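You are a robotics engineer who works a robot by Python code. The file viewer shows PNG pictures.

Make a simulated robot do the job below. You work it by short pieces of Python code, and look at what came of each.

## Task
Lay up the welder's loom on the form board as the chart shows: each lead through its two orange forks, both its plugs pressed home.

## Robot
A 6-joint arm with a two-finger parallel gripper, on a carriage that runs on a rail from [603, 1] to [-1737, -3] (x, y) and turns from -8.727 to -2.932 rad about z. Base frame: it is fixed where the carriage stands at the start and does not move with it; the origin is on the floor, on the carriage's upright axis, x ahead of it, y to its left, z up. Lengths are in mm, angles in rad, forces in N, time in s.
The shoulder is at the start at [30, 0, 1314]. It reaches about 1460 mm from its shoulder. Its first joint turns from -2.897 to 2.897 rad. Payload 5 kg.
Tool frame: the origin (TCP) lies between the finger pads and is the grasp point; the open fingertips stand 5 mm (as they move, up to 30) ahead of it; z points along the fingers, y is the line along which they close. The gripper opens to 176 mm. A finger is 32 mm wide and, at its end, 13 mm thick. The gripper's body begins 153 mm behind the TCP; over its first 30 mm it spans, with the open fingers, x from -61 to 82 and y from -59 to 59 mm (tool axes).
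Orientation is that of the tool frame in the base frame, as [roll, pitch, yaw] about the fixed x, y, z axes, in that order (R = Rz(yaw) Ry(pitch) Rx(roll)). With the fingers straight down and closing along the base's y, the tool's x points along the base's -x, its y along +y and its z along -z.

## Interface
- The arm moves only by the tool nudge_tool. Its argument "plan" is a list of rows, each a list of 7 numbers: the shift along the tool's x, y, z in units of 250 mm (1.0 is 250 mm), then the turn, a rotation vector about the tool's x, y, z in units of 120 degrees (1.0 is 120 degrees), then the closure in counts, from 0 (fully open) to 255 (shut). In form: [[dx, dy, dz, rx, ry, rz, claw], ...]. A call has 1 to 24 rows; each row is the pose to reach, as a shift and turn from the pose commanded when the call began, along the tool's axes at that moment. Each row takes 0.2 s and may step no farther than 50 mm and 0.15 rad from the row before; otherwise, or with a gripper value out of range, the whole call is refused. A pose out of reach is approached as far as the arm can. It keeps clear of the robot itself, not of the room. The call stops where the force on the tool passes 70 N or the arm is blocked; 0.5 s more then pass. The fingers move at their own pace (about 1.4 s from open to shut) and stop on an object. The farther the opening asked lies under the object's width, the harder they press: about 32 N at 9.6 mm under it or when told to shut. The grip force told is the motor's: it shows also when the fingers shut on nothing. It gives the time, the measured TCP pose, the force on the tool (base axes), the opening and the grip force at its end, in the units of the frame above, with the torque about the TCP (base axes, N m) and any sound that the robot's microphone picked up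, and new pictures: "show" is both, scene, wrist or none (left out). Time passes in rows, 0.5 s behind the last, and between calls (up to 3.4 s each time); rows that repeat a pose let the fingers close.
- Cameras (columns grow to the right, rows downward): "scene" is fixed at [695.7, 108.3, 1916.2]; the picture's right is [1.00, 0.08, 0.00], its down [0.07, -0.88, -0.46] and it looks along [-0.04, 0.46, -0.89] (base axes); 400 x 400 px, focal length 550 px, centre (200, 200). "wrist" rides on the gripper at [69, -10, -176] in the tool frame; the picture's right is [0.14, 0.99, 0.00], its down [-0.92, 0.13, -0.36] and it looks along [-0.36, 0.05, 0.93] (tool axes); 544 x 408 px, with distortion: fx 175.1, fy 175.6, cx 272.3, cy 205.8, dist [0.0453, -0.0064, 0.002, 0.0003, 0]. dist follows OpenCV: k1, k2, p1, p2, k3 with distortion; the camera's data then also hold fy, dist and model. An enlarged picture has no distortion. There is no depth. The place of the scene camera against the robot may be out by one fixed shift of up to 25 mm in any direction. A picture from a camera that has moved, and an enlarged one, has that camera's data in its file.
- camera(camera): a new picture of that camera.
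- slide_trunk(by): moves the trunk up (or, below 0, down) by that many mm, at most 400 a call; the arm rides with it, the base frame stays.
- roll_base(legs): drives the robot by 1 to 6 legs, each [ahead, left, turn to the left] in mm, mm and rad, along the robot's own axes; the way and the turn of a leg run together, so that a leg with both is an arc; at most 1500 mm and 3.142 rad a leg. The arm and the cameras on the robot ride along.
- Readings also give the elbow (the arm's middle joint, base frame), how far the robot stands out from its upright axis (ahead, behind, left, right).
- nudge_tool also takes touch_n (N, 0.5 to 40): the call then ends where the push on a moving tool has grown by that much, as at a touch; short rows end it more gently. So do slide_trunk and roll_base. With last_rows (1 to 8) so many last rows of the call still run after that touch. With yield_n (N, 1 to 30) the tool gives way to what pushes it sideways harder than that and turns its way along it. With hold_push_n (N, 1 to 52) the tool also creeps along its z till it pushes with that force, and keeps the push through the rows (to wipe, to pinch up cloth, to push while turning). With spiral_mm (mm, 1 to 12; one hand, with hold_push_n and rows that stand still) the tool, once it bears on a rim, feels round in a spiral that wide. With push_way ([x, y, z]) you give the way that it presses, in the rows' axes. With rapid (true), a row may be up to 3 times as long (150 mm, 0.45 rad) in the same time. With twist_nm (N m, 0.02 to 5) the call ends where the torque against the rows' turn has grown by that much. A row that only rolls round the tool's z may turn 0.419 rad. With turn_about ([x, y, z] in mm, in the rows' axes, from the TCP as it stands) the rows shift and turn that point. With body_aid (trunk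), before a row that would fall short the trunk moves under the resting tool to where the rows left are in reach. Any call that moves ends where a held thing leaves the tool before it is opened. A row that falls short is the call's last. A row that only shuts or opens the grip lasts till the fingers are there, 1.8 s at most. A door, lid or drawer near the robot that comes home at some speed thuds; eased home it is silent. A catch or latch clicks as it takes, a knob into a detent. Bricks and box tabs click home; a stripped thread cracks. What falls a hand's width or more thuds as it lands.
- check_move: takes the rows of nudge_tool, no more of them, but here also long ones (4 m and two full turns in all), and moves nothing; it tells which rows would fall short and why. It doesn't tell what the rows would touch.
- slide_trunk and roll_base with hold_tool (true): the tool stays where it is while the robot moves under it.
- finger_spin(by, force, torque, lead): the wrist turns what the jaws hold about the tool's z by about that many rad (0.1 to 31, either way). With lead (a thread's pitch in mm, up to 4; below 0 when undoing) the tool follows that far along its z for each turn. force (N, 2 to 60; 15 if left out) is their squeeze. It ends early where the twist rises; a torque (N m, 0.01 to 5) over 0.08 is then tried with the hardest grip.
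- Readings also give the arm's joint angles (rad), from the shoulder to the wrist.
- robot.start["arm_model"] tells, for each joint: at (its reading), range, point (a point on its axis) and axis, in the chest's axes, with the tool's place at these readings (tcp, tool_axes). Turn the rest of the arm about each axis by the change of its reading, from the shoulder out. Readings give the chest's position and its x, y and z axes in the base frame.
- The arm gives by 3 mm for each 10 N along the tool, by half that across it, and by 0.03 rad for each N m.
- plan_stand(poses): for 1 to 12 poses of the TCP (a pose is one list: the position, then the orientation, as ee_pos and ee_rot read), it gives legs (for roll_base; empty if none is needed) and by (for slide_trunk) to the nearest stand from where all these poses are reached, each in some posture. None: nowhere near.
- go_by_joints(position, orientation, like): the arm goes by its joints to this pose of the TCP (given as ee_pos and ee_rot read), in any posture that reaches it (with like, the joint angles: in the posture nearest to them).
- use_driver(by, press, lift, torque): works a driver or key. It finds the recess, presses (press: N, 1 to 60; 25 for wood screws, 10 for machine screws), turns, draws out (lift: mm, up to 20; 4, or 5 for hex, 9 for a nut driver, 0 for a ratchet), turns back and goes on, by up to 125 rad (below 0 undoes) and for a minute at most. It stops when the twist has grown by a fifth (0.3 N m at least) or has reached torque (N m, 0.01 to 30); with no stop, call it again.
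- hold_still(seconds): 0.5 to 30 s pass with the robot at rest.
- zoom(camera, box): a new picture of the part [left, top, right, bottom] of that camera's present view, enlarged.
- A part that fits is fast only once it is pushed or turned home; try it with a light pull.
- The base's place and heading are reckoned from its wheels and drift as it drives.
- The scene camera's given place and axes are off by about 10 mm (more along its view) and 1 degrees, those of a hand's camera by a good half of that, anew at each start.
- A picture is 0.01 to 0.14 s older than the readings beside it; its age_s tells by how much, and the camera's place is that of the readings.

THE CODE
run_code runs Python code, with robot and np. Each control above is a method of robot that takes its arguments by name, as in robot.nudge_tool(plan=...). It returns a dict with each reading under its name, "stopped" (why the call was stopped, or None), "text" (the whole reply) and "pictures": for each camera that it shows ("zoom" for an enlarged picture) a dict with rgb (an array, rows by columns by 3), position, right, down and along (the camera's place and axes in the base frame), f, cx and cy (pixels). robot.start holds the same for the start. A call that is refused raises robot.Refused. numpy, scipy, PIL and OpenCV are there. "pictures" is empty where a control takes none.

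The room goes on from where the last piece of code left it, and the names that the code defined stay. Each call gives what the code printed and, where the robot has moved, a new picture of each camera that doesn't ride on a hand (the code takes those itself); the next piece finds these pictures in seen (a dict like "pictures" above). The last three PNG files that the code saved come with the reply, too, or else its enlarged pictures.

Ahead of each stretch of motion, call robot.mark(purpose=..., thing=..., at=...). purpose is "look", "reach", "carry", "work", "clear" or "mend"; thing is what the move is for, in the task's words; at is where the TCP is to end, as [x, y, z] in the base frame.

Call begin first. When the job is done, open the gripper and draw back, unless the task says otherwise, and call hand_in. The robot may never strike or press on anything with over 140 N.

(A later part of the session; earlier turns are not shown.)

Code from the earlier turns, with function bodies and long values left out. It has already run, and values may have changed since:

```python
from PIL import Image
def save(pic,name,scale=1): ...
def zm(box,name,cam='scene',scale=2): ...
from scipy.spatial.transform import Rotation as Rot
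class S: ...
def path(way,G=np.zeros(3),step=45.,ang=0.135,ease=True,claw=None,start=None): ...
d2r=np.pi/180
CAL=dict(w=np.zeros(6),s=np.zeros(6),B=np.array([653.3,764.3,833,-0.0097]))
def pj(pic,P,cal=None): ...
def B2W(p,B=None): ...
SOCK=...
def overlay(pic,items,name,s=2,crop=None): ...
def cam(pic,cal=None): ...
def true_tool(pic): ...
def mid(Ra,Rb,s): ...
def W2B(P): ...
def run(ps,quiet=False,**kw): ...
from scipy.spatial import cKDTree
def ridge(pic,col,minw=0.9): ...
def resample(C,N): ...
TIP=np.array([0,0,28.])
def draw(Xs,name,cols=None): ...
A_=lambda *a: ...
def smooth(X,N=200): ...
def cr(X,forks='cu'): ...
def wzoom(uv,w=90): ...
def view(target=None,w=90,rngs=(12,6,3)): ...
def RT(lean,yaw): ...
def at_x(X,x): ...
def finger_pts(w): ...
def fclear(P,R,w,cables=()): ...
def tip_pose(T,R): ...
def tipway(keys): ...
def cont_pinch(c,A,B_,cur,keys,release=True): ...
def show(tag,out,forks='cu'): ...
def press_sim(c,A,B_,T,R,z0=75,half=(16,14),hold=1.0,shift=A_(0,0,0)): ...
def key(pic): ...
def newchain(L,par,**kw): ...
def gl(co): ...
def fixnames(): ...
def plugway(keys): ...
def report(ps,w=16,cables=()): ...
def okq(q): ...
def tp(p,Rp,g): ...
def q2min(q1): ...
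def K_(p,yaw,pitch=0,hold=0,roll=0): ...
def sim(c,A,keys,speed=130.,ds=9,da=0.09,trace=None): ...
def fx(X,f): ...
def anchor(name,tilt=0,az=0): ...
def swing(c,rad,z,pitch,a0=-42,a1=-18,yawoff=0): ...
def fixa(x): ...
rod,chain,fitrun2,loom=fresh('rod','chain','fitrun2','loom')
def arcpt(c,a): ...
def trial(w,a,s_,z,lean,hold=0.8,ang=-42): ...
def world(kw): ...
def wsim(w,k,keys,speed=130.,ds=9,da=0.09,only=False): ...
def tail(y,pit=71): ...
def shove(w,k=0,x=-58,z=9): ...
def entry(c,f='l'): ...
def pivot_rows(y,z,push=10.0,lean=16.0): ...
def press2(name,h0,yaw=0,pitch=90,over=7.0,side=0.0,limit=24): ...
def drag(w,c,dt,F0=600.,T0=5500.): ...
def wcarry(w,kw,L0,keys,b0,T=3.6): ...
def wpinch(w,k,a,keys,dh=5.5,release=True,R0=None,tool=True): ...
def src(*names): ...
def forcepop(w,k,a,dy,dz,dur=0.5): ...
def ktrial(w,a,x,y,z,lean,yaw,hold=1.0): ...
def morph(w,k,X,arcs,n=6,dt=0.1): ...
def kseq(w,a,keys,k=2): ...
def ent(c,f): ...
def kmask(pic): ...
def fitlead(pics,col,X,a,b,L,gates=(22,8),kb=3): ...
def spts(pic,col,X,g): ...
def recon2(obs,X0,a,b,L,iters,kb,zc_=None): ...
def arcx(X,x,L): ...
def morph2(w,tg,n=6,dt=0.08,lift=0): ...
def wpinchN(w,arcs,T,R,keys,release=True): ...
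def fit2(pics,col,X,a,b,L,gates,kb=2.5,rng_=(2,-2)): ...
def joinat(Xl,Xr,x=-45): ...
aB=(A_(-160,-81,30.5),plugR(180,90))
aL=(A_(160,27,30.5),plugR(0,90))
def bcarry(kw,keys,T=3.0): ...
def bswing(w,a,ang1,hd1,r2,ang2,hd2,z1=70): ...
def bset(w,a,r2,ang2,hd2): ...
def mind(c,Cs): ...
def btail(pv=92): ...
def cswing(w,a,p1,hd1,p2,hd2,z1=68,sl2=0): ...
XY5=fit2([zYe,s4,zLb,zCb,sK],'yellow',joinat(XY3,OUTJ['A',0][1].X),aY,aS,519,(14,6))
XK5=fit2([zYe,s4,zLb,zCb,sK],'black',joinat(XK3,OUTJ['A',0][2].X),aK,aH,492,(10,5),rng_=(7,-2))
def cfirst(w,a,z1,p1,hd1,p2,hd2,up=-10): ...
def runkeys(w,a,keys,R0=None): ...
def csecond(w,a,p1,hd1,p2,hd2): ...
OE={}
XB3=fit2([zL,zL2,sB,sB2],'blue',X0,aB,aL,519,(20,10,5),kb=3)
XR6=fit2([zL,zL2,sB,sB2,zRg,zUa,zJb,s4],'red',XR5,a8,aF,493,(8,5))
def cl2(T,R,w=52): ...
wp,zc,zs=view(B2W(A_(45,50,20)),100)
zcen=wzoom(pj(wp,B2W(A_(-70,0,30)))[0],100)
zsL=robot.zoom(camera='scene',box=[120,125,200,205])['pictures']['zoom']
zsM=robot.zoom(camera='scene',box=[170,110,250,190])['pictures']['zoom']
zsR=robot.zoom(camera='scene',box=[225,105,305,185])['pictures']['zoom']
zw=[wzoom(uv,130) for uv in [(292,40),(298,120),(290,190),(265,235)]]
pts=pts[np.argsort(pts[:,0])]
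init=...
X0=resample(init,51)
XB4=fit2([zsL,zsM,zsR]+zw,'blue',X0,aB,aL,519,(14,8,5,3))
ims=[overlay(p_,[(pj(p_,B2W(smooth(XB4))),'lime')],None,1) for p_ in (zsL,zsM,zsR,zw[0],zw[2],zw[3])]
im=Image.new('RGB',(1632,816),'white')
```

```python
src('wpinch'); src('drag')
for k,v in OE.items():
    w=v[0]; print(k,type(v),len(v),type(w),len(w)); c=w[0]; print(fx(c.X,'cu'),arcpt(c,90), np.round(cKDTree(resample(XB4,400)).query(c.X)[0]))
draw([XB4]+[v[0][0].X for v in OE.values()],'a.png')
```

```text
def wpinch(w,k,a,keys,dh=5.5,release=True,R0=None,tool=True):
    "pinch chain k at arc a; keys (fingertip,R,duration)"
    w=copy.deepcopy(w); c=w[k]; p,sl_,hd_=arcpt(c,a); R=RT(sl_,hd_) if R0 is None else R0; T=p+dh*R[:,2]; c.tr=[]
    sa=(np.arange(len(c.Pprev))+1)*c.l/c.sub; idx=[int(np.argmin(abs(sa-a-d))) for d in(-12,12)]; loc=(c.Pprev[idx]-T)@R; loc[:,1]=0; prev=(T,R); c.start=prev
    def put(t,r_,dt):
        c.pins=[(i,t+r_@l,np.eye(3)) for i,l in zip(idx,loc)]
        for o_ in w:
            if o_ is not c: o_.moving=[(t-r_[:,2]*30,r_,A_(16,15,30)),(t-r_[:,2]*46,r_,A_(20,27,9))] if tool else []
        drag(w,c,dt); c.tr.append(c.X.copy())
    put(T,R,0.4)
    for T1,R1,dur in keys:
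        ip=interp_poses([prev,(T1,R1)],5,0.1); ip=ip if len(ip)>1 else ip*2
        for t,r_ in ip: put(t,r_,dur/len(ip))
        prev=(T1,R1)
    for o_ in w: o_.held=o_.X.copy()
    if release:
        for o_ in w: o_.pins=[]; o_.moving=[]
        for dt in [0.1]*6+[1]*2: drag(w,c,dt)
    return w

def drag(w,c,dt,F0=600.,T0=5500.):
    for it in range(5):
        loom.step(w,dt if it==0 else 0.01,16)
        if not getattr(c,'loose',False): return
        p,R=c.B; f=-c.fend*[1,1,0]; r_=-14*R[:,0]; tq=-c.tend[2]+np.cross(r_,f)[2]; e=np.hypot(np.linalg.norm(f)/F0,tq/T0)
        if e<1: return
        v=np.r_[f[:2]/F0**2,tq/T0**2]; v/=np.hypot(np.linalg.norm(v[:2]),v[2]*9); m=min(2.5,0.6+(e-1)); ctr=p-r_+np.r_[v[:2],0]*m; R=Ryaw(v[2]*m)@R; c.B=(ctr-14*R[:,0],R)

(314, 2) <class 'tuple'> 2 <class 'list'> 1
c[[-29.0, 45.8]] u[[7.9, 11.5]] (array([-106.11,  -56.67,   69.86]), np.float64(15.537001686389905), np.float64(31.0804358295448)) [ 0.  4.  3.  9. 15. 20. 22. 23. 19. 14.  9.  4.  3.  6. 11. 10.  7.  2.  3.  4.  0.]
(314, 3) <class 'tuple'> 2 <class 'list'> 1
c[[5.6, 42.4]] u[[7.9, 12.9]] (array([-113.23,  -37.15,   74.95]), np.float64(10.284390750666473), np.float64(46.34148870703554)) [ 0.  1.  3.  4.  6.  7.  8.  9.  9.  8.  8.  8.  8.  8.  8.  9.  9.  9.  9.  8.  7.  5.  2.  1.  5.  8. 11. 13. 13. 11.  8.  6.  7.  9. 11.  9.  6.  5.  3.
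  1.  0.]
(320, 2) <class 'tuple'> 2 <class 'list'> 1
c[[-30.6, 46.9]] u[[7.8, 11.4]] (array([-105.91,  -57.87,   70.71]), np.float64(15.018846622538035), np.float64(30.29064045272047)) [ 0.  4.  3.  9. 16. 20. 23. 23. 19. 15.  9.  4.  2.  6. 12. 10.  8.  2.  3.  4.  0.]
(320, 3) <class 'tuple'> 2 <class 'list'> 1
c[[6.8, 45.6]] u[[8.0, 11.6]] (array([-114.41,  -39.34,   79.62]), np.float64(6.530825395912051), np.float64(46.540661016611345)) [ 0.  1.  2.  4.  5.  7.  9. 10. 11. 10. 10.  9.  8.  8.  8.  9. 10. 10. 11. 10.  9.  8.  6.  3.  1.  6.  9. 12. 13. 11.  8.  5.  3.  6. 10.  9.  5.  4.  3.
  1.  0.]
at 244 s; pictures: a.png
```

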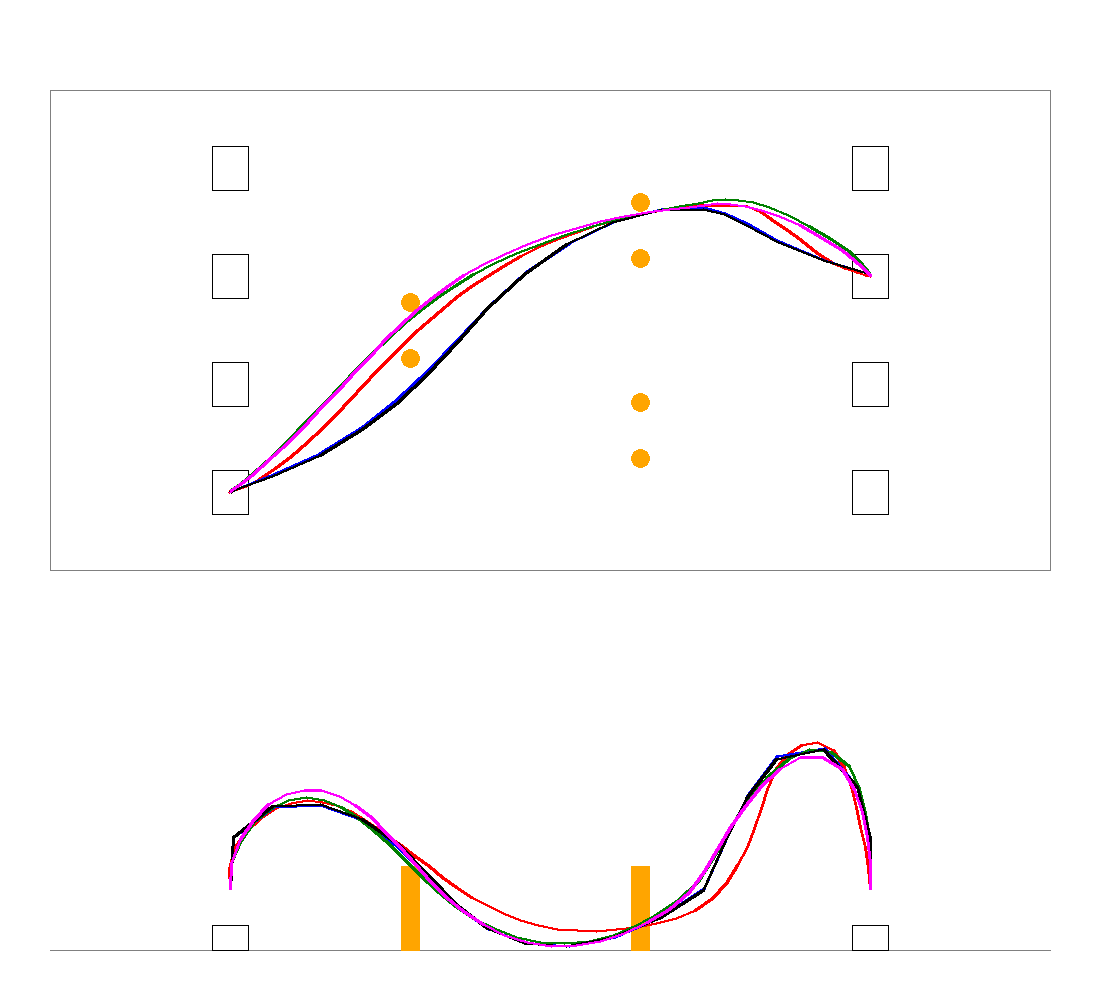

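```python
import time
print([len(OE[k][0][0].cables) for k in OE])
def RTR(lean,yaw,roll):
    # roll>0: top of the tool leans to the front side of the lead
    return Rot.from_rotvec(roll*d2r*A_(np.cos(yaw*d2r),np.sin(yaw*d2r),0)).as_matrix()@RT(lean,yaw)
print((RTR(0,40,10)[:,2]).round(2))
CAB=[resample(smooth(X),120) for X in (XR6,XY5,XK5)]
plugs=[(A_(x,y,15),np.eye(3),A_(9,11,15.5)) for x,y in SOCK.values()]
def pclear(T,R,w):
    P,Rw=tip_pose(A_(*T),R); f=fclear(P,Rw,w,CAB); Hb=W2B(finger_pts(w)@Rw.T+P)
    f['plugs']=round(min(rod.box_sdf(Hb,*b)[0].min() for b in plugs),1); return {k:float(v) for k,v in f.items()}
for T,hd,ro in [((-120,-56,3),40,0),((-118,-60,3),40,0),((-116,-63,3),42,0),((-120,-56,4),40,8),((-118,-58,4),40,8),((-116,-56,4),40,8),((-114,-54,4),40,8),((-114,-54,4),36,8),((-114,-54,5),40,12),((-118,-56,5),40,12)]:
    print(T,hd,ro,pclear(T,RTR(0,hd,ro),3),pclear(T,RTR(0,hd,ro),20))
```

```text
[3, 3, 3, 3]
[-0.11  0.13 -0.98]
(-120, -56, 3) 40 0 {'posts': 42.0, 'board': 3.0, 'cab0': 0.9, 'cab1': 54.5, 'cab2': 36.5, 'plugs': 13.6} {'posts': 44.5, 'board': 3.0, 'cab0': -1.8, 'cab1': 52.6, 'cab2': 29.1, 'plugs': 9.8}
(-118, -60, 3) 40 0 {'posts': 42.3, 'board': 3.0, 'cab0': 4.6, 'cab1': 56.4, 'cab2': 40.7, 'plugs': 14.7} {'posts': 44.0, 'board': 3.0, 'cab0': -0.9, 'cab1': 54.5, 'cab2': 33.2, 'plugs': 11.3}
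(-116, -63, 3) 42 0 {'posts': 42.8, 'board': 3.0, 'cab0': 7.5, 'cab1': 58.1, 'cab2': 43.8, 'plugs': 13.4} {'posts': 44.3, 'board': 3.0, 'cab0': 0.4, 'cab1': 56.5, 'cab2': 36.4, 'plugs': 13.7}
(-120, -56, 4) 40 8 {'posts': 41.4, 'board': 2.5, 'cab0': 6.7, 'cab1': 56.3, 'cab2': 43.4, 'plugs': 17.2} {'posts': 43.1, 'board': 1.4, 'cab0': 1.0, 'cab1': 54.5, 'cab2': 36.4, 'plugs': 11.4}
(-118, -58, 4) 40 8 {'posts': 41.0, 'board': 2.5, 'cab0': 9.2, 'cab1': 56.7, 'cab2': 44.7, 'plugs': 17.4} {'posts': 42.2, 'board': 1.4, 'cab0': 2.7, 'cab1': 54.9, 'cab2': 38.8, 'plugs': 14.1}
(-116, -56, 4) 40 8 {'posts': 38.2, 'board': 2.5, 'cab0': 8.4, 'cab1': 53.9, 'cab2': 42.3, 'plugs': 19.6} {'posts': 39.6, 'board': 1.4, 'cab0': 2.3, 'cab1': 52.1, 'cab2': 37.5, 'plugs': 13.7}
(-114, -54, 4) 40 8 {'posts': 35.4, 'board': 2.5, 'cab0': 7.9, 'cab1': 51.1, 'cab2': 39.8, 'plugs': 22.0} {'posts': 37.0, 'board': 1.4, 'cab0': 1.7, 'cab1': 49.3, 'cab2': 35.1, 'plugs': 13.9}
(-114, -54, 4) 36 8 {'posts': 34.7, 'board': 2.5, 'cab0': 9.0, 'cab1': 50.5, 'cab2': 39.7, 'plugs': 21.0} {'posts': 35.8, 'board': 1.4, 'cab0': 2.9, 'cab1': 48.0, 'cab2': 34.4, 'plugs': 13.5}
(-114, -54, 5) 40 12 {'posts': 35.4, 'board': 2.8, 'cab0': 11.9, 'cab1': 51.1, 'cab2': 39.9, 'plugs': 22.5} {'posts': 36.7, 'board': 1.0, 'cab0': 5.8, 'cab1': 49.3, 'cab2': 35.1, 'plugs': 14.3}
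(-118, -56, 5) 40 12 {'posts': 39.8, 'board': 2.8, 'cab0': 11.3, 'cab1': 55.1, 'cab2': 42.9, 'plugs': 19.0} {'posts': 41.1, 'board': 1.0, 'cab0': 5.2, 'cab1': 53.3, 'cab2': 38.1, 'plugs': 12.8}
at 244 s; pictures: none, as the robot has not moved
```

```python
t0=time.time()
RES={}
def csec2(w,a,p2,hd2,ro=10,ln2=0):
    p,sl_,hd_=arcpt(w[0],a); pr,slr,hdr=arcpt(XB4,a); p1=pr-[0,0,5.5]; p2=A_(*p2)
    return wpinch(w,0,a,[(p1,RTR(slr,hdr,ro),0.6),(p1,RTR(slr,hdr,ro),0.5),(p1*0.7+p2*0.3,RTR(slr*0.6,hdr,ro),0.4),(p2,RTR(ln2,hd2,ro),0.8),(p2,RTR(ln2,hd2,ro),1.5)],R0=RTR(sl_,hd_,ro))
for a,p2,hd2 in [(90,(-118,-56,4.5),40),(100,(-114,-53,4.5),40),(100,(-118,-56,4.5),40),(82,(-120,-57,4.5),40)]:
    for m in (2,3):
        w=csec2(OE[320,m][0],a,p2,hd2); RES[a,p2,hd2,m]=w; c=w[0]
        print(a,p2,hd2,m,'held',fx(c.held,'cu'),'free',fx(c.X,'cu'),'ent',ent(c,'c'),round(time.time()-t0))
draw([XB4]+[w[0].X for w in RES.values()],'a.png')
```

```text
90 (-118, -56, 4.5) 40 2 held c[[0.4, 18.1]] u[[8.7, 14.4]] free c[[3.7, 17.1]] u[[9.0, 13.6]] ent (-11.5, 43.5) 1
90 (-118, -56, 4.5) 40 3 held c[[-0.2, 19.9]] u[[7.6, 15.9]] free c[[1.0, 19.6]] u[[8.0, 19.2]] ent (3.3, 43.6) 3
100 (-114, -53, 4.5) 40 2 held c[[-4.8, 17.8]] u[[7.8, 17.5]] free c[[-3.5, 17.4]] u[[8.1, 19.1]] ent (-6.9, 43.5) 4
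100 (-114, -53, 4.5) 40 3 held c[[-3.8, 19.4]] u[[8.1, 19.6]] free c[[3.2, 27.0]] u[[7.9, 19.8]] ent (3.2, 43.7) 5
100 (-118, -56, 4.5) 40 2 held c[[-3.7, 19.6]] u[[8.2, 31.5]] free c[[-2.2, 18.1]] u[[7.9, 31.3]] ent (-6.9, 43.5) 6
100 (-118, -56, 4.5) 40 3 held c[[-3.0, 19.5]] u[[7.5, 24.6]] free c[[2.8, 18.1]] u[[8.0, 23.7]] ent (3.2, 43.7) 8
82 (-120, -57, 4.5) 40 2 held c[[0.3, 19.5]] u[[8.7, 10.9]] free c[[1.6, 18.2]] u[[8.7, 11.6]] ent (-11.6, 43.6) 9
82 (-120, -57, 4.5) 40 3 held c[[-0.9, 18.7]] u[[7.5, 13.3]] free c[[1.5, 20.0]] u[[7.6, 14.2]] ent (3.5, 41.9) 11
at 244 s; pictures: a.png
```

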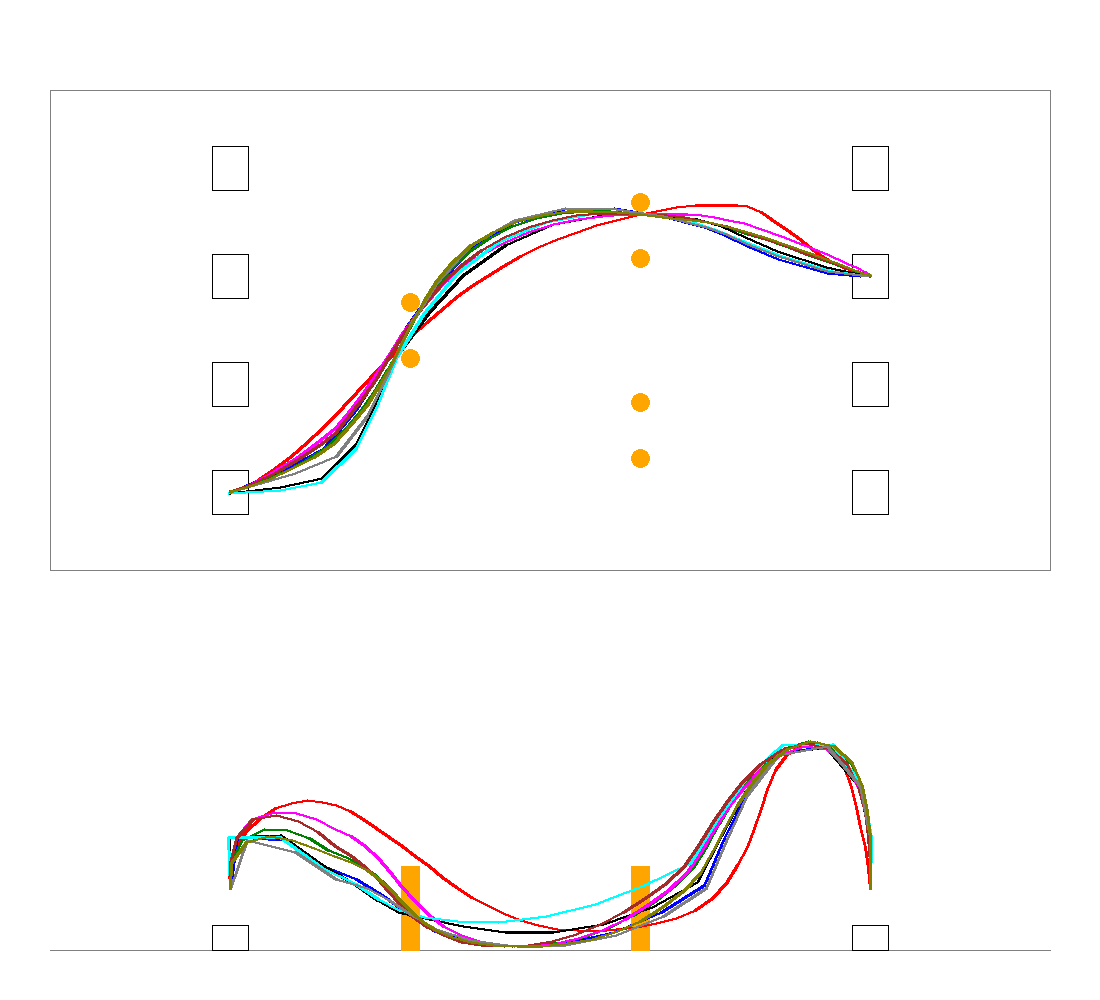

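```python
for a,p2,hd2 in [(82,(-117,-54,4.5),40),(82,(-120,-57,4.5),44),(82,(-120,-57,4.5),34),(76,(-121,-58,4.5),40),(76,(-118,-55,4.5),40),(86,(-119,-56,4.5),40),(86,(-116,-53,4.5),40),(82,(-120,-57,8),40)]:
    for m in (2,3):
        w=csec2(OE[320,m][0],a,p2,hd2); RES[a,p2,hd2,m]=w; c=w[0]
        print(a,p2,hd2,m,'held',fx(c.held,'cu'),'free',fx(c.X,'cu'))
draw([XB4]+[RES[82,(-120,-57,4.5),40,m][0].held for m in(2,3)]+[RES[82,(-120,-57,4.5),40,m][0].X for m in(2,3)],'a.png')
```

```text
82 (-117, -54, 4.5) 40 2 held c[[1.8, 18.3]] u[[7.9, 11.0]] free c[[1.3, 18.3]] u[[7.7, 11.2]]
82 (-117, -54, 4.5) 40 3 held c[[0.8, 19.1]] u[[8.0, 13.1]] free c[[1.2, 19.6]] u[[8.2, 14.4]]
82 (-120, -57, 4.5) 44 2 held c[[0.4, 19.8]] u[[8.5, 10.8]] free c[[0.7, 18.2]] u[[9.0, 12.8]]
82 (-120, -57, 4.5) 44 3 held c[[0.9, 19.4]] u[[7.5, 13.9]] free c[[1.6, 19.6]] u[[7.6, 14.9]]
82 (-120, -57, 4.5) 34 2 held c[[-2.8, 18.4]] u[[8.8, 10.9]] free c[[0.2, 19.0]] u[[9.2, 11.4]]
82 (-120, -57, 4.5) 34 3 held c[[-2.3, 18.4]] u[[7.5, 13.3]] free c[[1.3, 20.1]] u[[8.1, 16.2]]
76 (-121, -58, 4.5) 40 2 held c[[3.0, 17.9]] u[[7.9, 11.0]] free c[[1.8, 19.0]] u[[7.6, 11.2]]
76 (-121, -58, 4.5) 40 3 held c[[1.0, 18.6]] u[[8.1, 13.8]] free c[[0.8, 21.9]] u[[8.1, 14.5]]
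76 (-118, -55, 4.5) 40 2 held c[[3.2, 20.6]] u[[7.6, 11.2]] free c[[0.9, 18.2]] u[[7.5, 11.3]]
76 (-118, -55, 4.5) 40 3 held c[[2.6, 20.0]] u[[7.7, 14.0]] free c[[1.7, 20.3]] u[[7.6, 14.8]]
86 (-119, -56, 4.5) 40 2 held c[[-0.5, 18.6]] u[[8.9, 12.3]] free c[[-1.3, 19.8]] u[[9.1, 12.9]]
86 (-119, -56, 4.5) 40 3 held c[[1.1, 19.4]] u[[8.1, 13.9]] free c[[0.2, 19.2]] u[[7.9, 21.0]]
86 (-116, -53, 4.5) 40 2 held c[[1.0, 19.5]] u[[7.8, 11.1]] free c[[0.4, 18.5]] u[[7.8, 11.6]]
86 (-116, -53, 4.5) 40 3 held c[[1.6, 19.8]] u[[7.5, 12.5]] free c[[0.7, 20.0]] u[[8.2, 13.2]]
82 (-120, -57, 8) 40 2 held c[[1.7, 19.6]] u[[8.7, 10.9]] free c[[2.4, 17.8]] u[[9.1, 12.1]]
82 (-120, -57, 8) 40 3 held c[[0.4, 19.3]] u[[7.5, 13.3]] free c[[2.0, 22.1]] u[[7.7, 14.5]]
at 244 s; pictures: a.png
```

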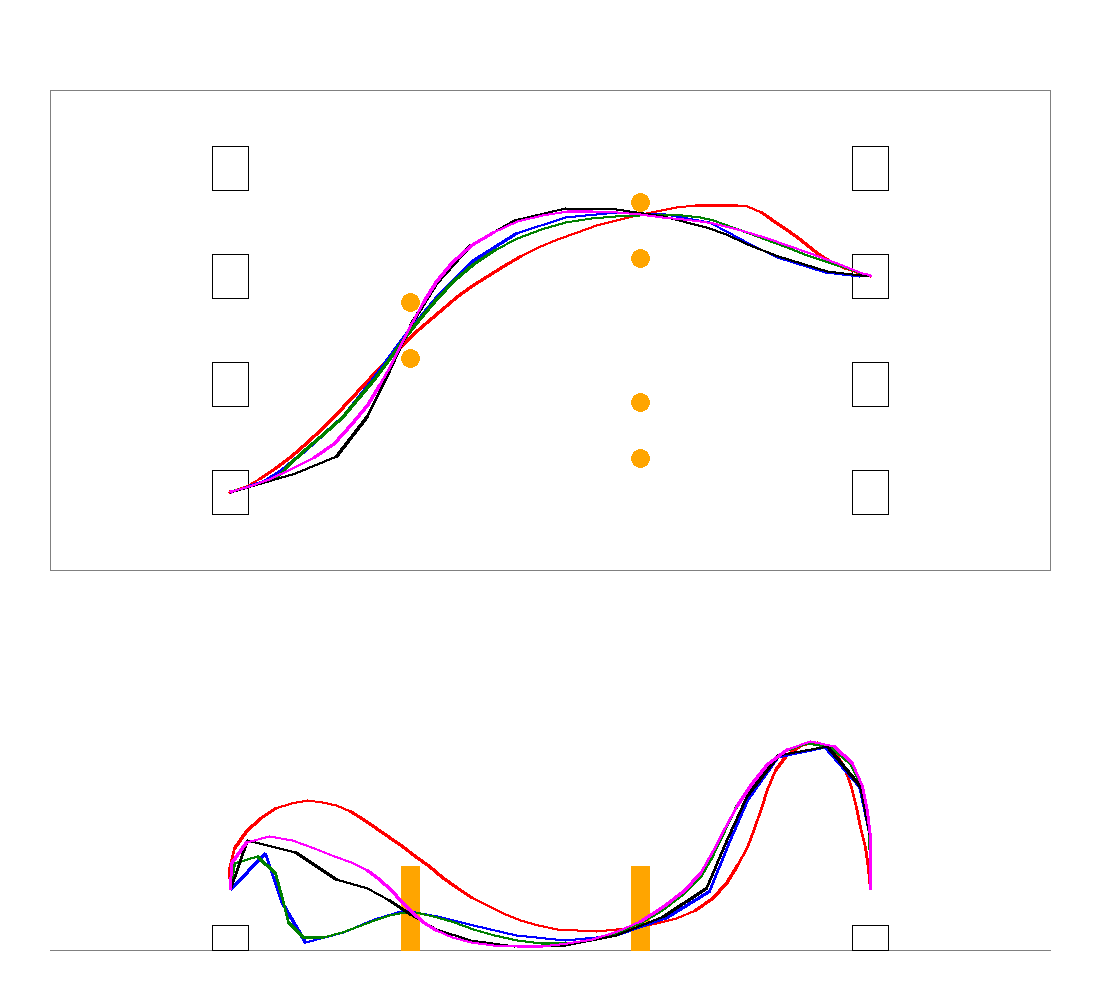

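```python
p,sl_,hd_=arcpt(XB4,82); Rg=RTR(sl_,hd_,10); Tg=p+5.5*Rg[:,2]; Tpre=Tg-20*Rg[:,2]; print(p,sl_,hd_,Tg,Tpre)
S.off=(A_(0.5,-1.5,1.0),np.eye(3))
keys=[((-20,-10,98),mid(RT(0,14),Rg,0.6)),(Tg-32*Rg[:,2]+A_(12,8,0),mid(RT(0,14),Rg,0.95)),(Tpre,Rg)]
ps=path(tipway(keys),G=TIP,step=40,ang=0.12,claw=216)
report(ps,28,CAB+[resample(smooth(XB4),120)])
```

```text
[-114.55  -49.95   74.05] 5.800336537551824 43.675203963031734 [-115.61  -49.65   68.66] [-111.76  -50.75   88.25]
[57. 22. 80.] 187 {'chart': 113, 'wall': 195, 'posts': 39, 'board': 80, 'table': 92} {'cab0': 64.8, 'cab1': 83.1, 'cab2': 83.0, 'cab3': 40.6} [-0.03  1.44  0.03  0.94  0.71]
[28. 10. 90.] 194 {'chart': 128, 'wall': 217, 'posts': 48, 'board': 89, 'table': 101} {'cab0': 83.9, 'cab1': 87.5, 'cab2': 86.5, 'cab3': 74.7} [-0.04  1.5   0.08  0.92  0.58]
[-2. -2. 96.] 202 {'chart': 143, 'wall': 240, 'posts': 59, 'board': 94, 'table': 106} {'cab0': 93.6, 'cab1': 88.7, 'cab2': 87.0, 'cab3': 65.2} [-0.04  1.57  0.13  0.9   0.45]
[-34. -16.  99.] 209 {'chart': 156, 'wall': 267, 'posts': 60, 'board': 96, 'table': 108} {'cab0': 80.9, 'cab1': 86.6, 'cab2': 84.1, 'cab3': 49.0} [-0.05  1.63  0.17  0.88  0.34]
[-68. -30. 100.] 216 {'chart': 170, 'wall': 297, 'posts': 58, 'board': 96, 'table': 108} {'cab0': 63.7, 'cab1': 84.6, 'cab2': 82.4, 'cab3': 34.1} [-0.07  1.7   0.21  0.86  0.25]
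[-101.  -45.   99.] 216 {'chart': 184, 'wall': 327, 'posts': 61, 'board': 95, 'table': 107} {'cab0': 54.9, 'cab1': 90.8, 'cab2': 75.4, 'cab3': 27.5} [-0.08  1.76  0.26  0.84  0.15]
[-112.  -51.   88.] 216 {'chart': 184, 'wall': 334, 'posts': 57, 'board': 84, 'table': 96} {'cab0': 42.7, 'cab1': 86.7, 'cab2': 65.3, 'cab3': 18.1} [-0.09  1.79  0.27  0.81  0.11]
every row is in reach
at 244 s; pictures: scene
```

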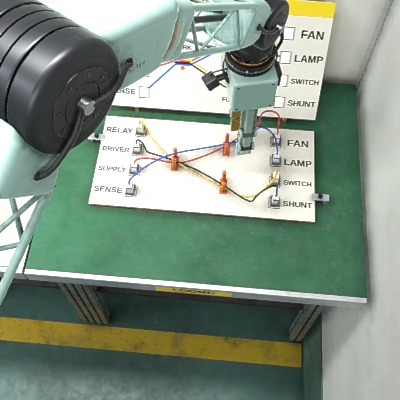

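```python
robot.mark(purpose='reach',thing='blue lead',at=[float(x) for x in tip_pose(Tg,Rg)[0]])
r=run(ps)
wp,zc,zs=view(B2W(p),130)
save(wp,'b.png',2); save(zc,'c.png',2)
z=zm([90,90,330,270],'a.png',scale=2)
```

```text
t 246.2 pos [556.6, 712.6, 948.1] rot [2.968, -0.093, -2.36] F [0.7, -0.9, 0.5] M [0.01, -0.01, 0.01] w 26.7 gf 0.1 q [-0.087, 0.599, 0.0, 1.792, 0.267, 0.808, 0.117] | stopped: None
    {"joints allow a turn about the tool's z of": [2.793, -3.142]}
   off cmd [ 1.76 -0.08  0.  ] [ 0.2  -0.35  0.03]
view: n 543 med 0.19 inl 0.9 dv [-0.06 -0.58  0.8  -4.69  0.62 -1.1 ]
true-cmd [ 2.04 -1.45  0.64] [ 7.51 -8.56 -1.6 ] true-read [ 0.28 -1.37  0.64]
at 246 s; pictures: scene, b.png, c.png, a.png
```

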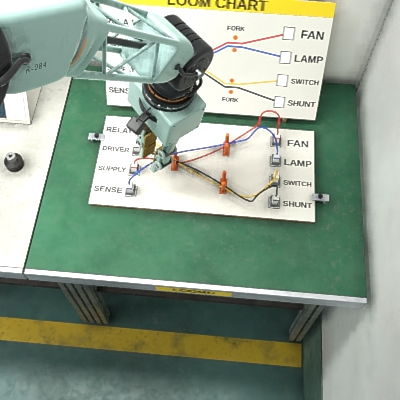

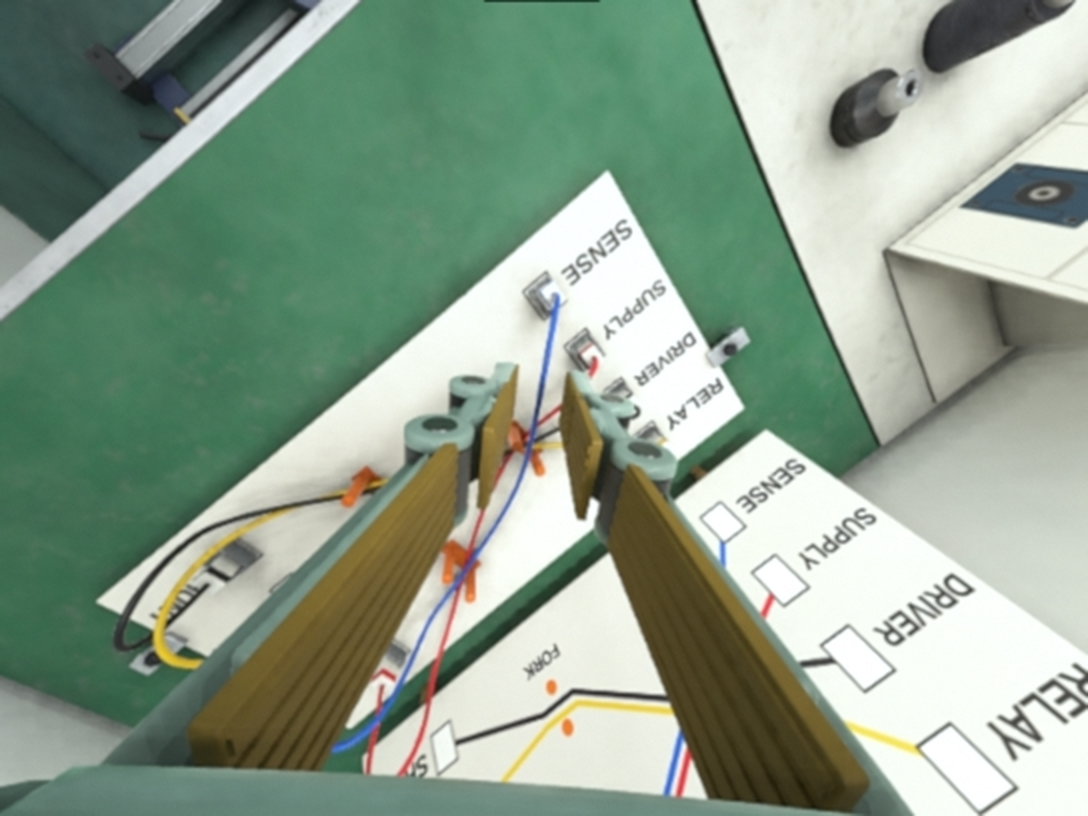

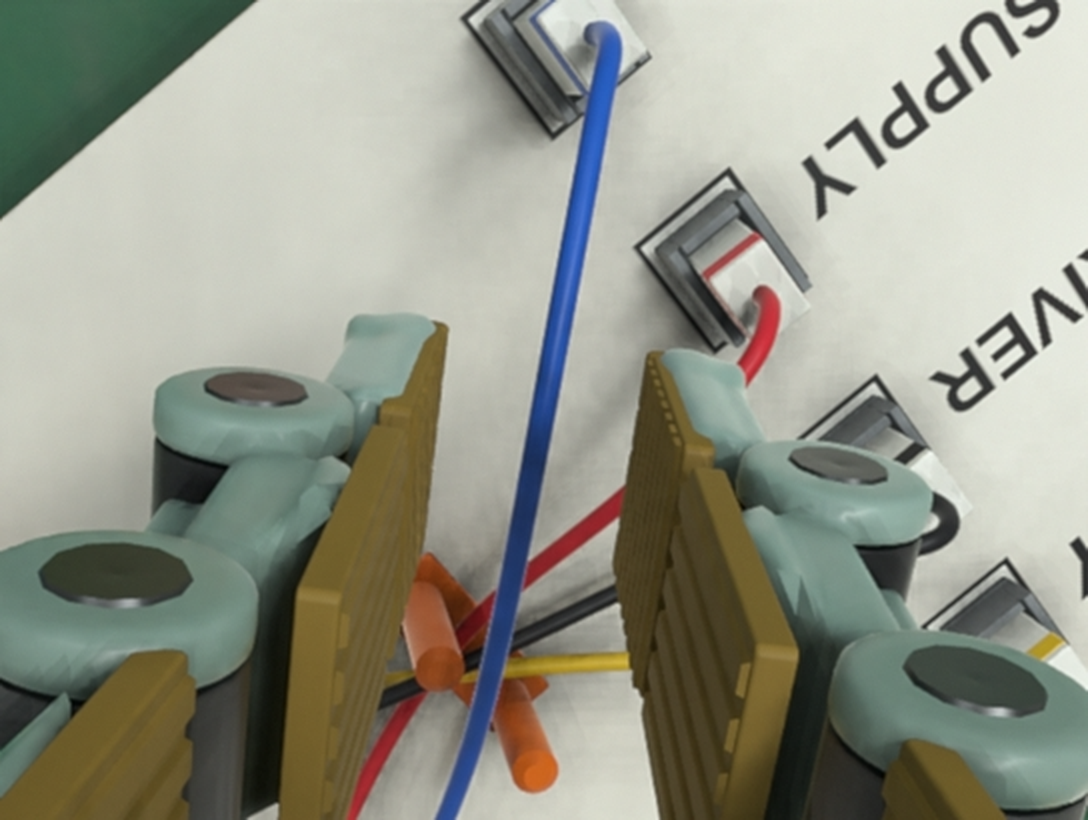

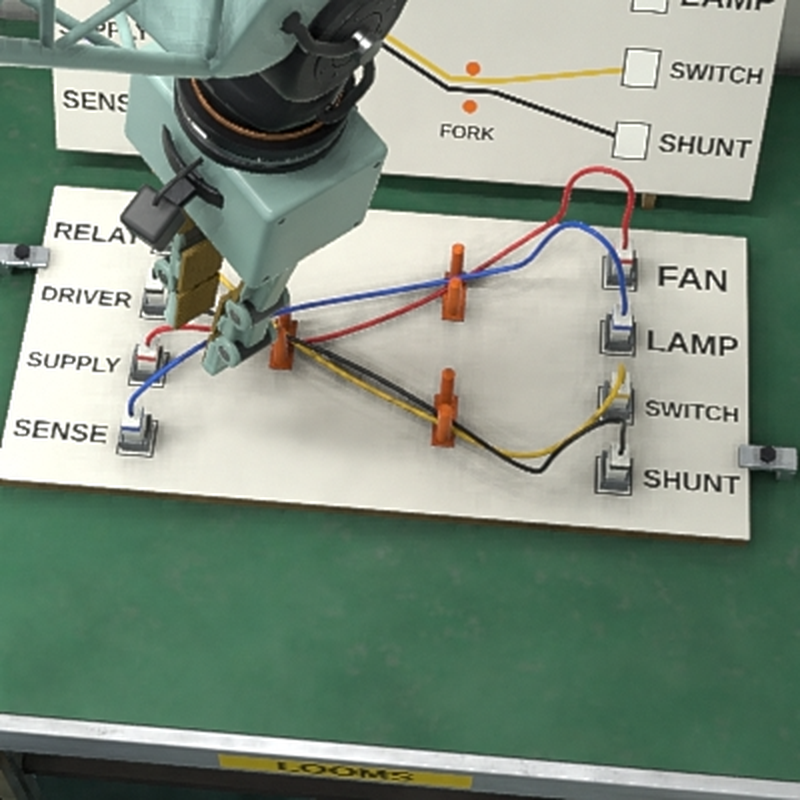

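```python
zw2=[zc,wzoom((245,270),130),wzoom((205,335),130)]
zsR2=robot.zoom(camera='scene',box=[225,105,305,185])['pictures']['zoom']
XB5=fit2([zsL,zsM,zsR2]+zw[:3]+zw2,'blue',XB4,aB,aL,519,(6,4,3))
print(cr(XB5,'cu'),arcpt(XB5,82))
Pt,Rt=true_tool(wp); Q=(B2W(smooth(XB5))-Pt)@Rt; m=(abs(Q[:,0])<20)&(Q[:,2]<70)&(abs(Q[:,1])<20); print(Q[m].round(1))
overlay(zc,[(pj(zc,B2W(smooth(XB5))),'lime')],'a.png',2)
```

```text
{'c': [(-4.5, 49.3)], 'u': [(7.7, 11.6)]} (array([-113.29,  -48.19,   72.98]), np.float64(3.1226441016133615), np.float64(41.908492536530765))
[[ 18.3   2.2  46.2]
 [ 15.8   2.   45.5]
 [ 13.3   1.9  44.9]
 [ 10.7   1.8  44.4]
 [  8.1   1.7  44. ]
 [  5.5   1.6  43.7]
 [  2.9   1.5  43.4]
 [  0.3   1.3  43.3]
 [ -2.3   1.2  43.2]
 [ -5.    1.2  43.3]
 [ -7.6   1.1  43.3]
 [-10.2   1.   43.5]
 [-12.8   0.9  43.7]
 [-15.4   0.7  43.9]
 [-18.    0.6  44.2]]
at 246 s; pictures: a.png
```

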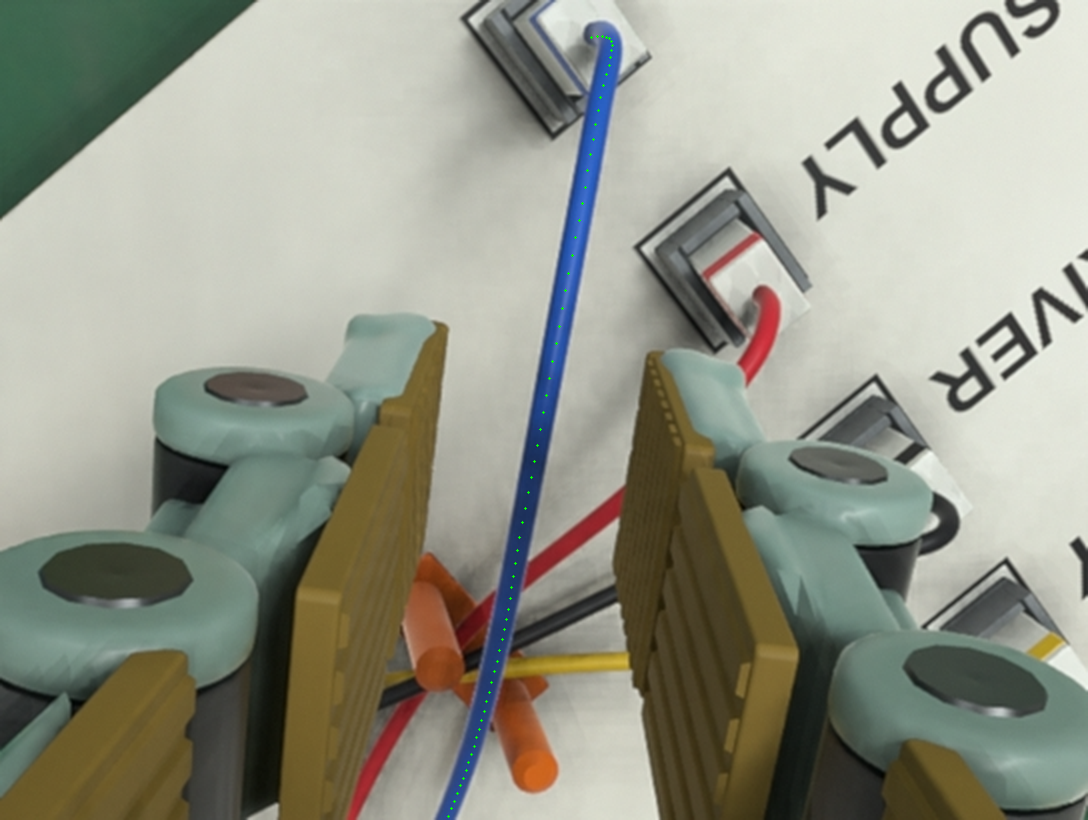

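```python
S.off=(Pt-S.P,np.eye(3))
P1=S.P+S.R@A_(0,1.3,21.8)
robot.mark(purpose='reach',thing='blue lead',at=[float(x) for x in P1])
r=run(path([(P1,S.R)],step=18,claw=228)+[(P1,S.R,255)]*2)
wp,zc,zs=view(B2W(p),130)
save(zc,'c.png',2)
z=zm([90,90,330,270],'a.png',scale=2)
print(W2B(true_tool(wp)[0]+true_tool(wp)[1]@TIP))
```

```text
t 247.8 pos [552.8, 713.2, 925.2] rot [2.966, -0.102, -2.358] F [0.4, -0.4, -0.1] M [0.01, -0.01, 0.01] w 2.7 gf 31.9 q [-0.093, 0.623, 0.0, 1.805, 0.283, 0.778, 0.105] | stopped: None
    {'mean force': [0.23, 0.23, 0.07], "joints allow a turn about the tool's z of": [2.793, -2.967]}
   off cmd [ 3.04 -1.6  -1.77] [-0.09  0.1   0.13]
view: n 432 med 0.16 inl 0.94 dv [-0.47  1.21 -1.97 -0.78  0.96  1.02]
true-cmd [ 1.78 -1.38 -0.15] [ 2.87 -0.17 -1.47] true-read [-1.26  0.22  1.62]
[-115.55  -48.42   65.98]
at 248 s; pictures: scene, c.png, a.png
```

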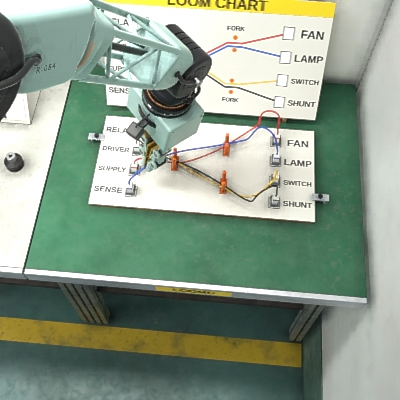

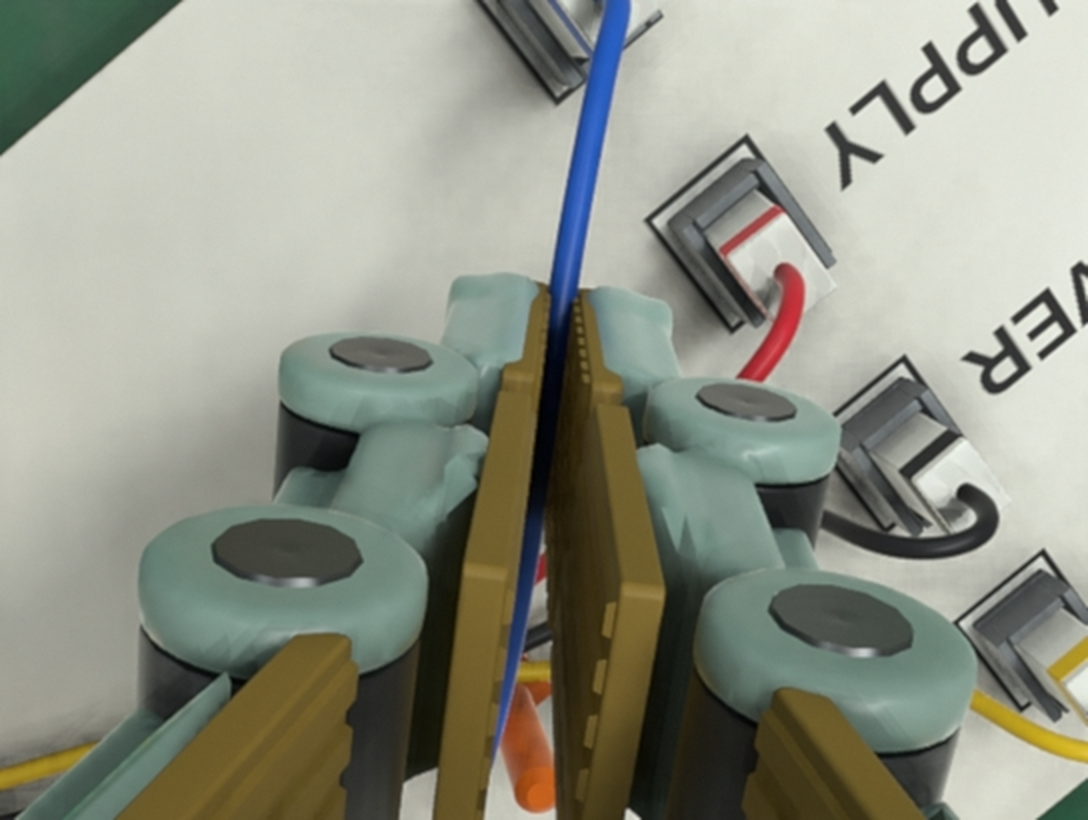

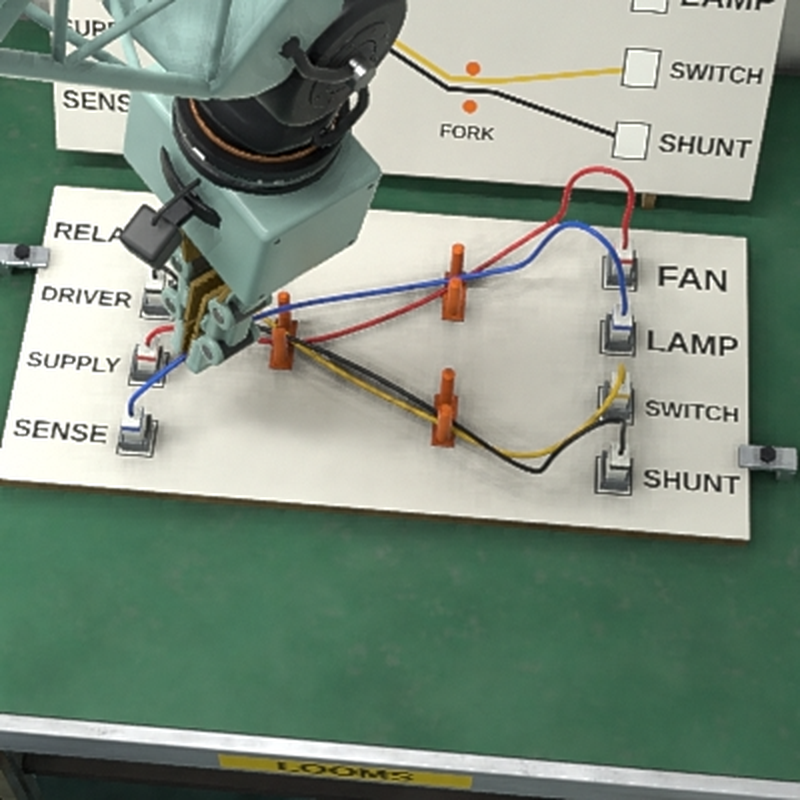

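```python
Pt,Rt=true_tool(wp); S.off=(A_(1.8,-1.3,0.1),np.eye(3))
k1=[((-116,-49.5,54),RTR(5,45.5,10)),((-116.5,-51,40),RTR(3,45,10))]
k2=[((-117.5,-54,20),RTR(1,42,10)),((-118,-55,4.5),RTR(0,40,10))]
pa=path(tipway(k1),G=TIP,step=14,ang=0.11); pb_=path(tipway(k2),G=TIP,step=14,ang=0.11,start=pa[-1][:2])
report(pa+pb_,3,CAB)
robot.mark(purpose='carry',thing='blue lead',at=[float(x) for x in pb_[-1][0]])
r=run(pa)
wp,zc,zs=view(B2W(A_(-100,-35,35)),130)
save(zc,'c.png',2)
z=zm([120,110,240,230],'a.png',scale=2)
```

```text
[-116.  -50.   53.] 255 {'chart': 179, 'wall': 342, 'posts': 40, 'board': 51, 'table': 63} {'cab0': 13.8, 'cab1': 61.9, 'cab2': 49.7} [-0.1   1.82  0.29  0.74  0.07]
[-116.  -51.   40.] 255 {'chart': 178, 'wall': 351, 'posts': 39, 'board': 39, 'table': 51} {'cab0': 10.6, 'cab1': 56.6, 'cab2': 45.6} [-0.1   1.86  0.3   0.67  0.07]
[-117.  -52.   34.] 255 {'chart': 178, 'wall': 352, 'posts': 40, 'board': 32, 'table': 44} {'cab0': 12.6, 'cab1': 55.2, 'cab2': 43.5} [-0.1   1.88  0.3   0.64  0.08]
[-117.  -54.   22.] 255 {'chart': 178, 'wall': 355, 'posts': 41, 'board': 21, 'table': 33} {'cab0': 15.9, 'cab1': 54.0, 'cab2': 41.1} [-0.11  1.91  0.32  0.58  0.1 ]
[-118.  -55.   10.] 255 {'chart': 176, 'wall': 358, 'posts': 41, 'board': 9, 'table': 21} {'cab0': 11.2, 'cab1': 54.0, 'cab2': 41.2} [-0.11  1.93  0.33  0.53  0.11]
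[-118.  -55.    4.] 255 {'chart': 175, 'wall': 359, 'posts': 40, 'board': 4, 'table': 16} {'cab0': 8.6, 'cab1': 54.4, 'cab2': 41.9} [-0.11  1.94  0.33  0.51  0.12]
every row is in reach
t 248.7 pos [550.3, 709.3, 900.5] rot [2.966, -0.055, -2.345] F [1.5, 0.4, 0.4] M [0.03, -0.06, 0.02] w 2.7 gf 31.2 q [-0.098, 0.63, 0.0, 1.861, 0.298, 0.672, 0.063] | stopped: None
    {"joints allow a turn about the tool's z of": [2.967, -2.967]}
   off cmd [ 2.42 -2.07 -0.35] [-0.11  0.17  0.04]
view: n 443 med 0.16 inl 0.94 dv [-0.57 -1.34 -0.03 -4.48  2.82  1.24]
true-cmd [ 2.19 -1.1   0.56] [ 5.84  3.67 -0.95] true-read [-0.23  0.97  0.91]
at 249 s; pictures: scene, c.png, a.png
```

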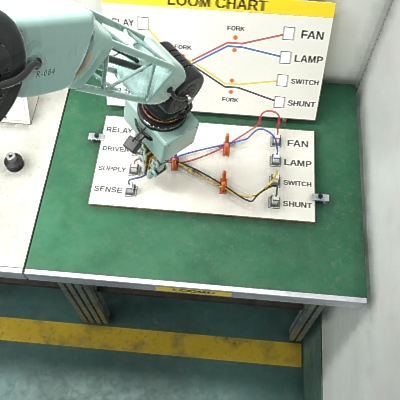

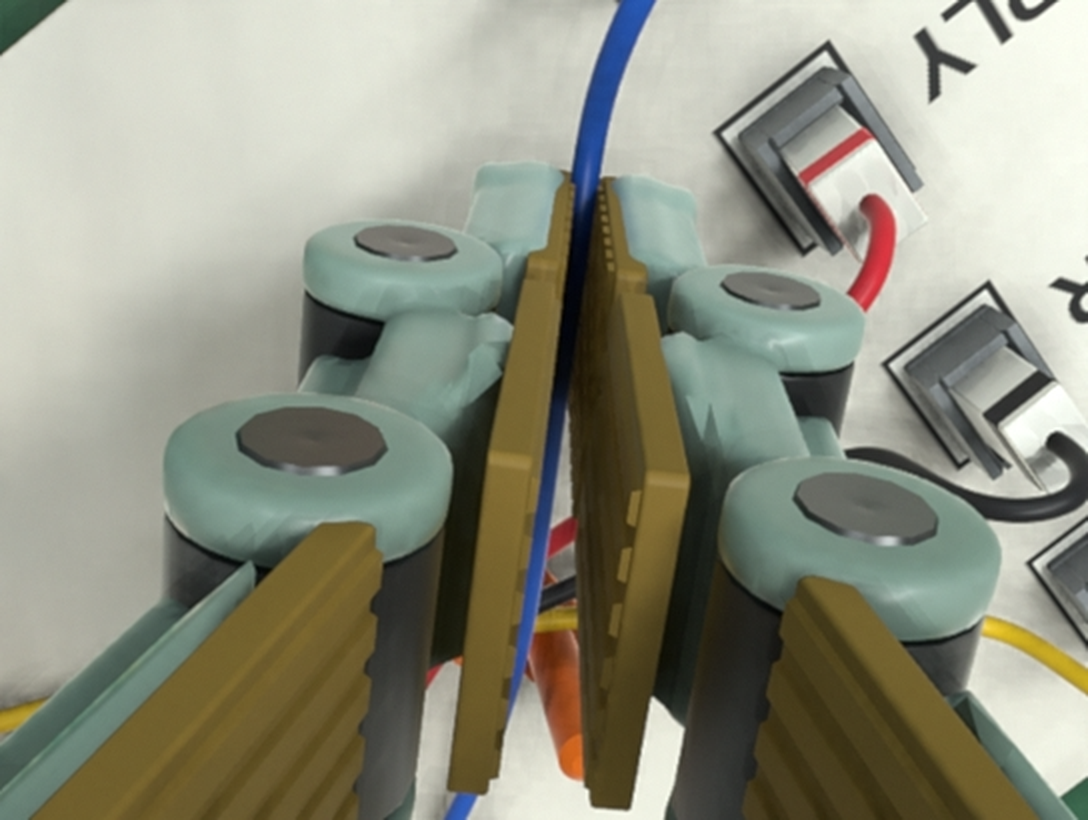

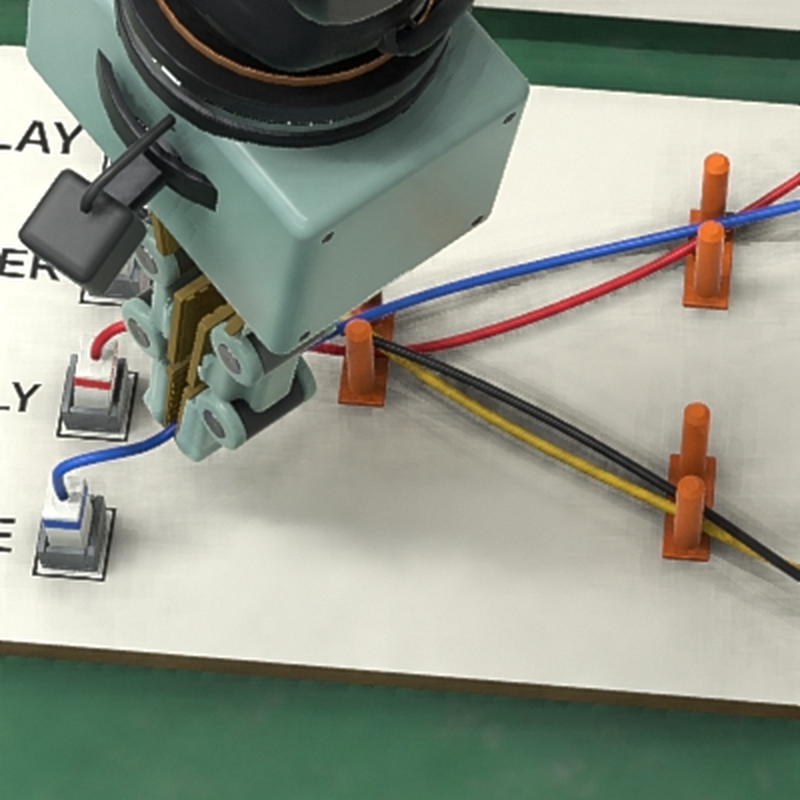

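```python
robot.mark(purpose='carry',thing='blue lead',at=[float(x) for x in pb_[-1][0]])
r=run(pb_)
wp,zc,zs=view(B2W(A_(-115,-50,10)),170)
print(W2B(true_tool(wp)[0]+true_tool(wp)[1]@TIP))
save(zc,'c.png',2); save(wp,'b.png',2)
z=zm([110,100,290,235],'a.png',scale=2)
```

```text
t 249.9 pos [547.4, 704.7, 865.5] rot [2.967, -0.002, -2.439] F [-1.2, -0.6, 2.1] M [0.02, 0.06, 0.0] w 2.7 gf 31.2 q [-0.108, 0.646, 0.0, 1.939, 0.332, 0.517, 0.113] | stopped: None
    {"joints allow a turn about the tool's z of": [2.793, -3.142]}
   off cmd [ 2.36 -1.34  0.11] [-0.07  0.09  0.18]
view: n 487 med 0.21 inl 0.85 dv [ 0.68 -0.43 -1.6  -2.62  1.32  1.49]
true-cmd [ 2.04 -1.    0.67] [2.06 3.59 0.94] true-read [-0.31  0.34  0.56]
[-117.86  -54.65    5.09]
at 250 s; pictures: scene, c.png, b.png, a.png
```

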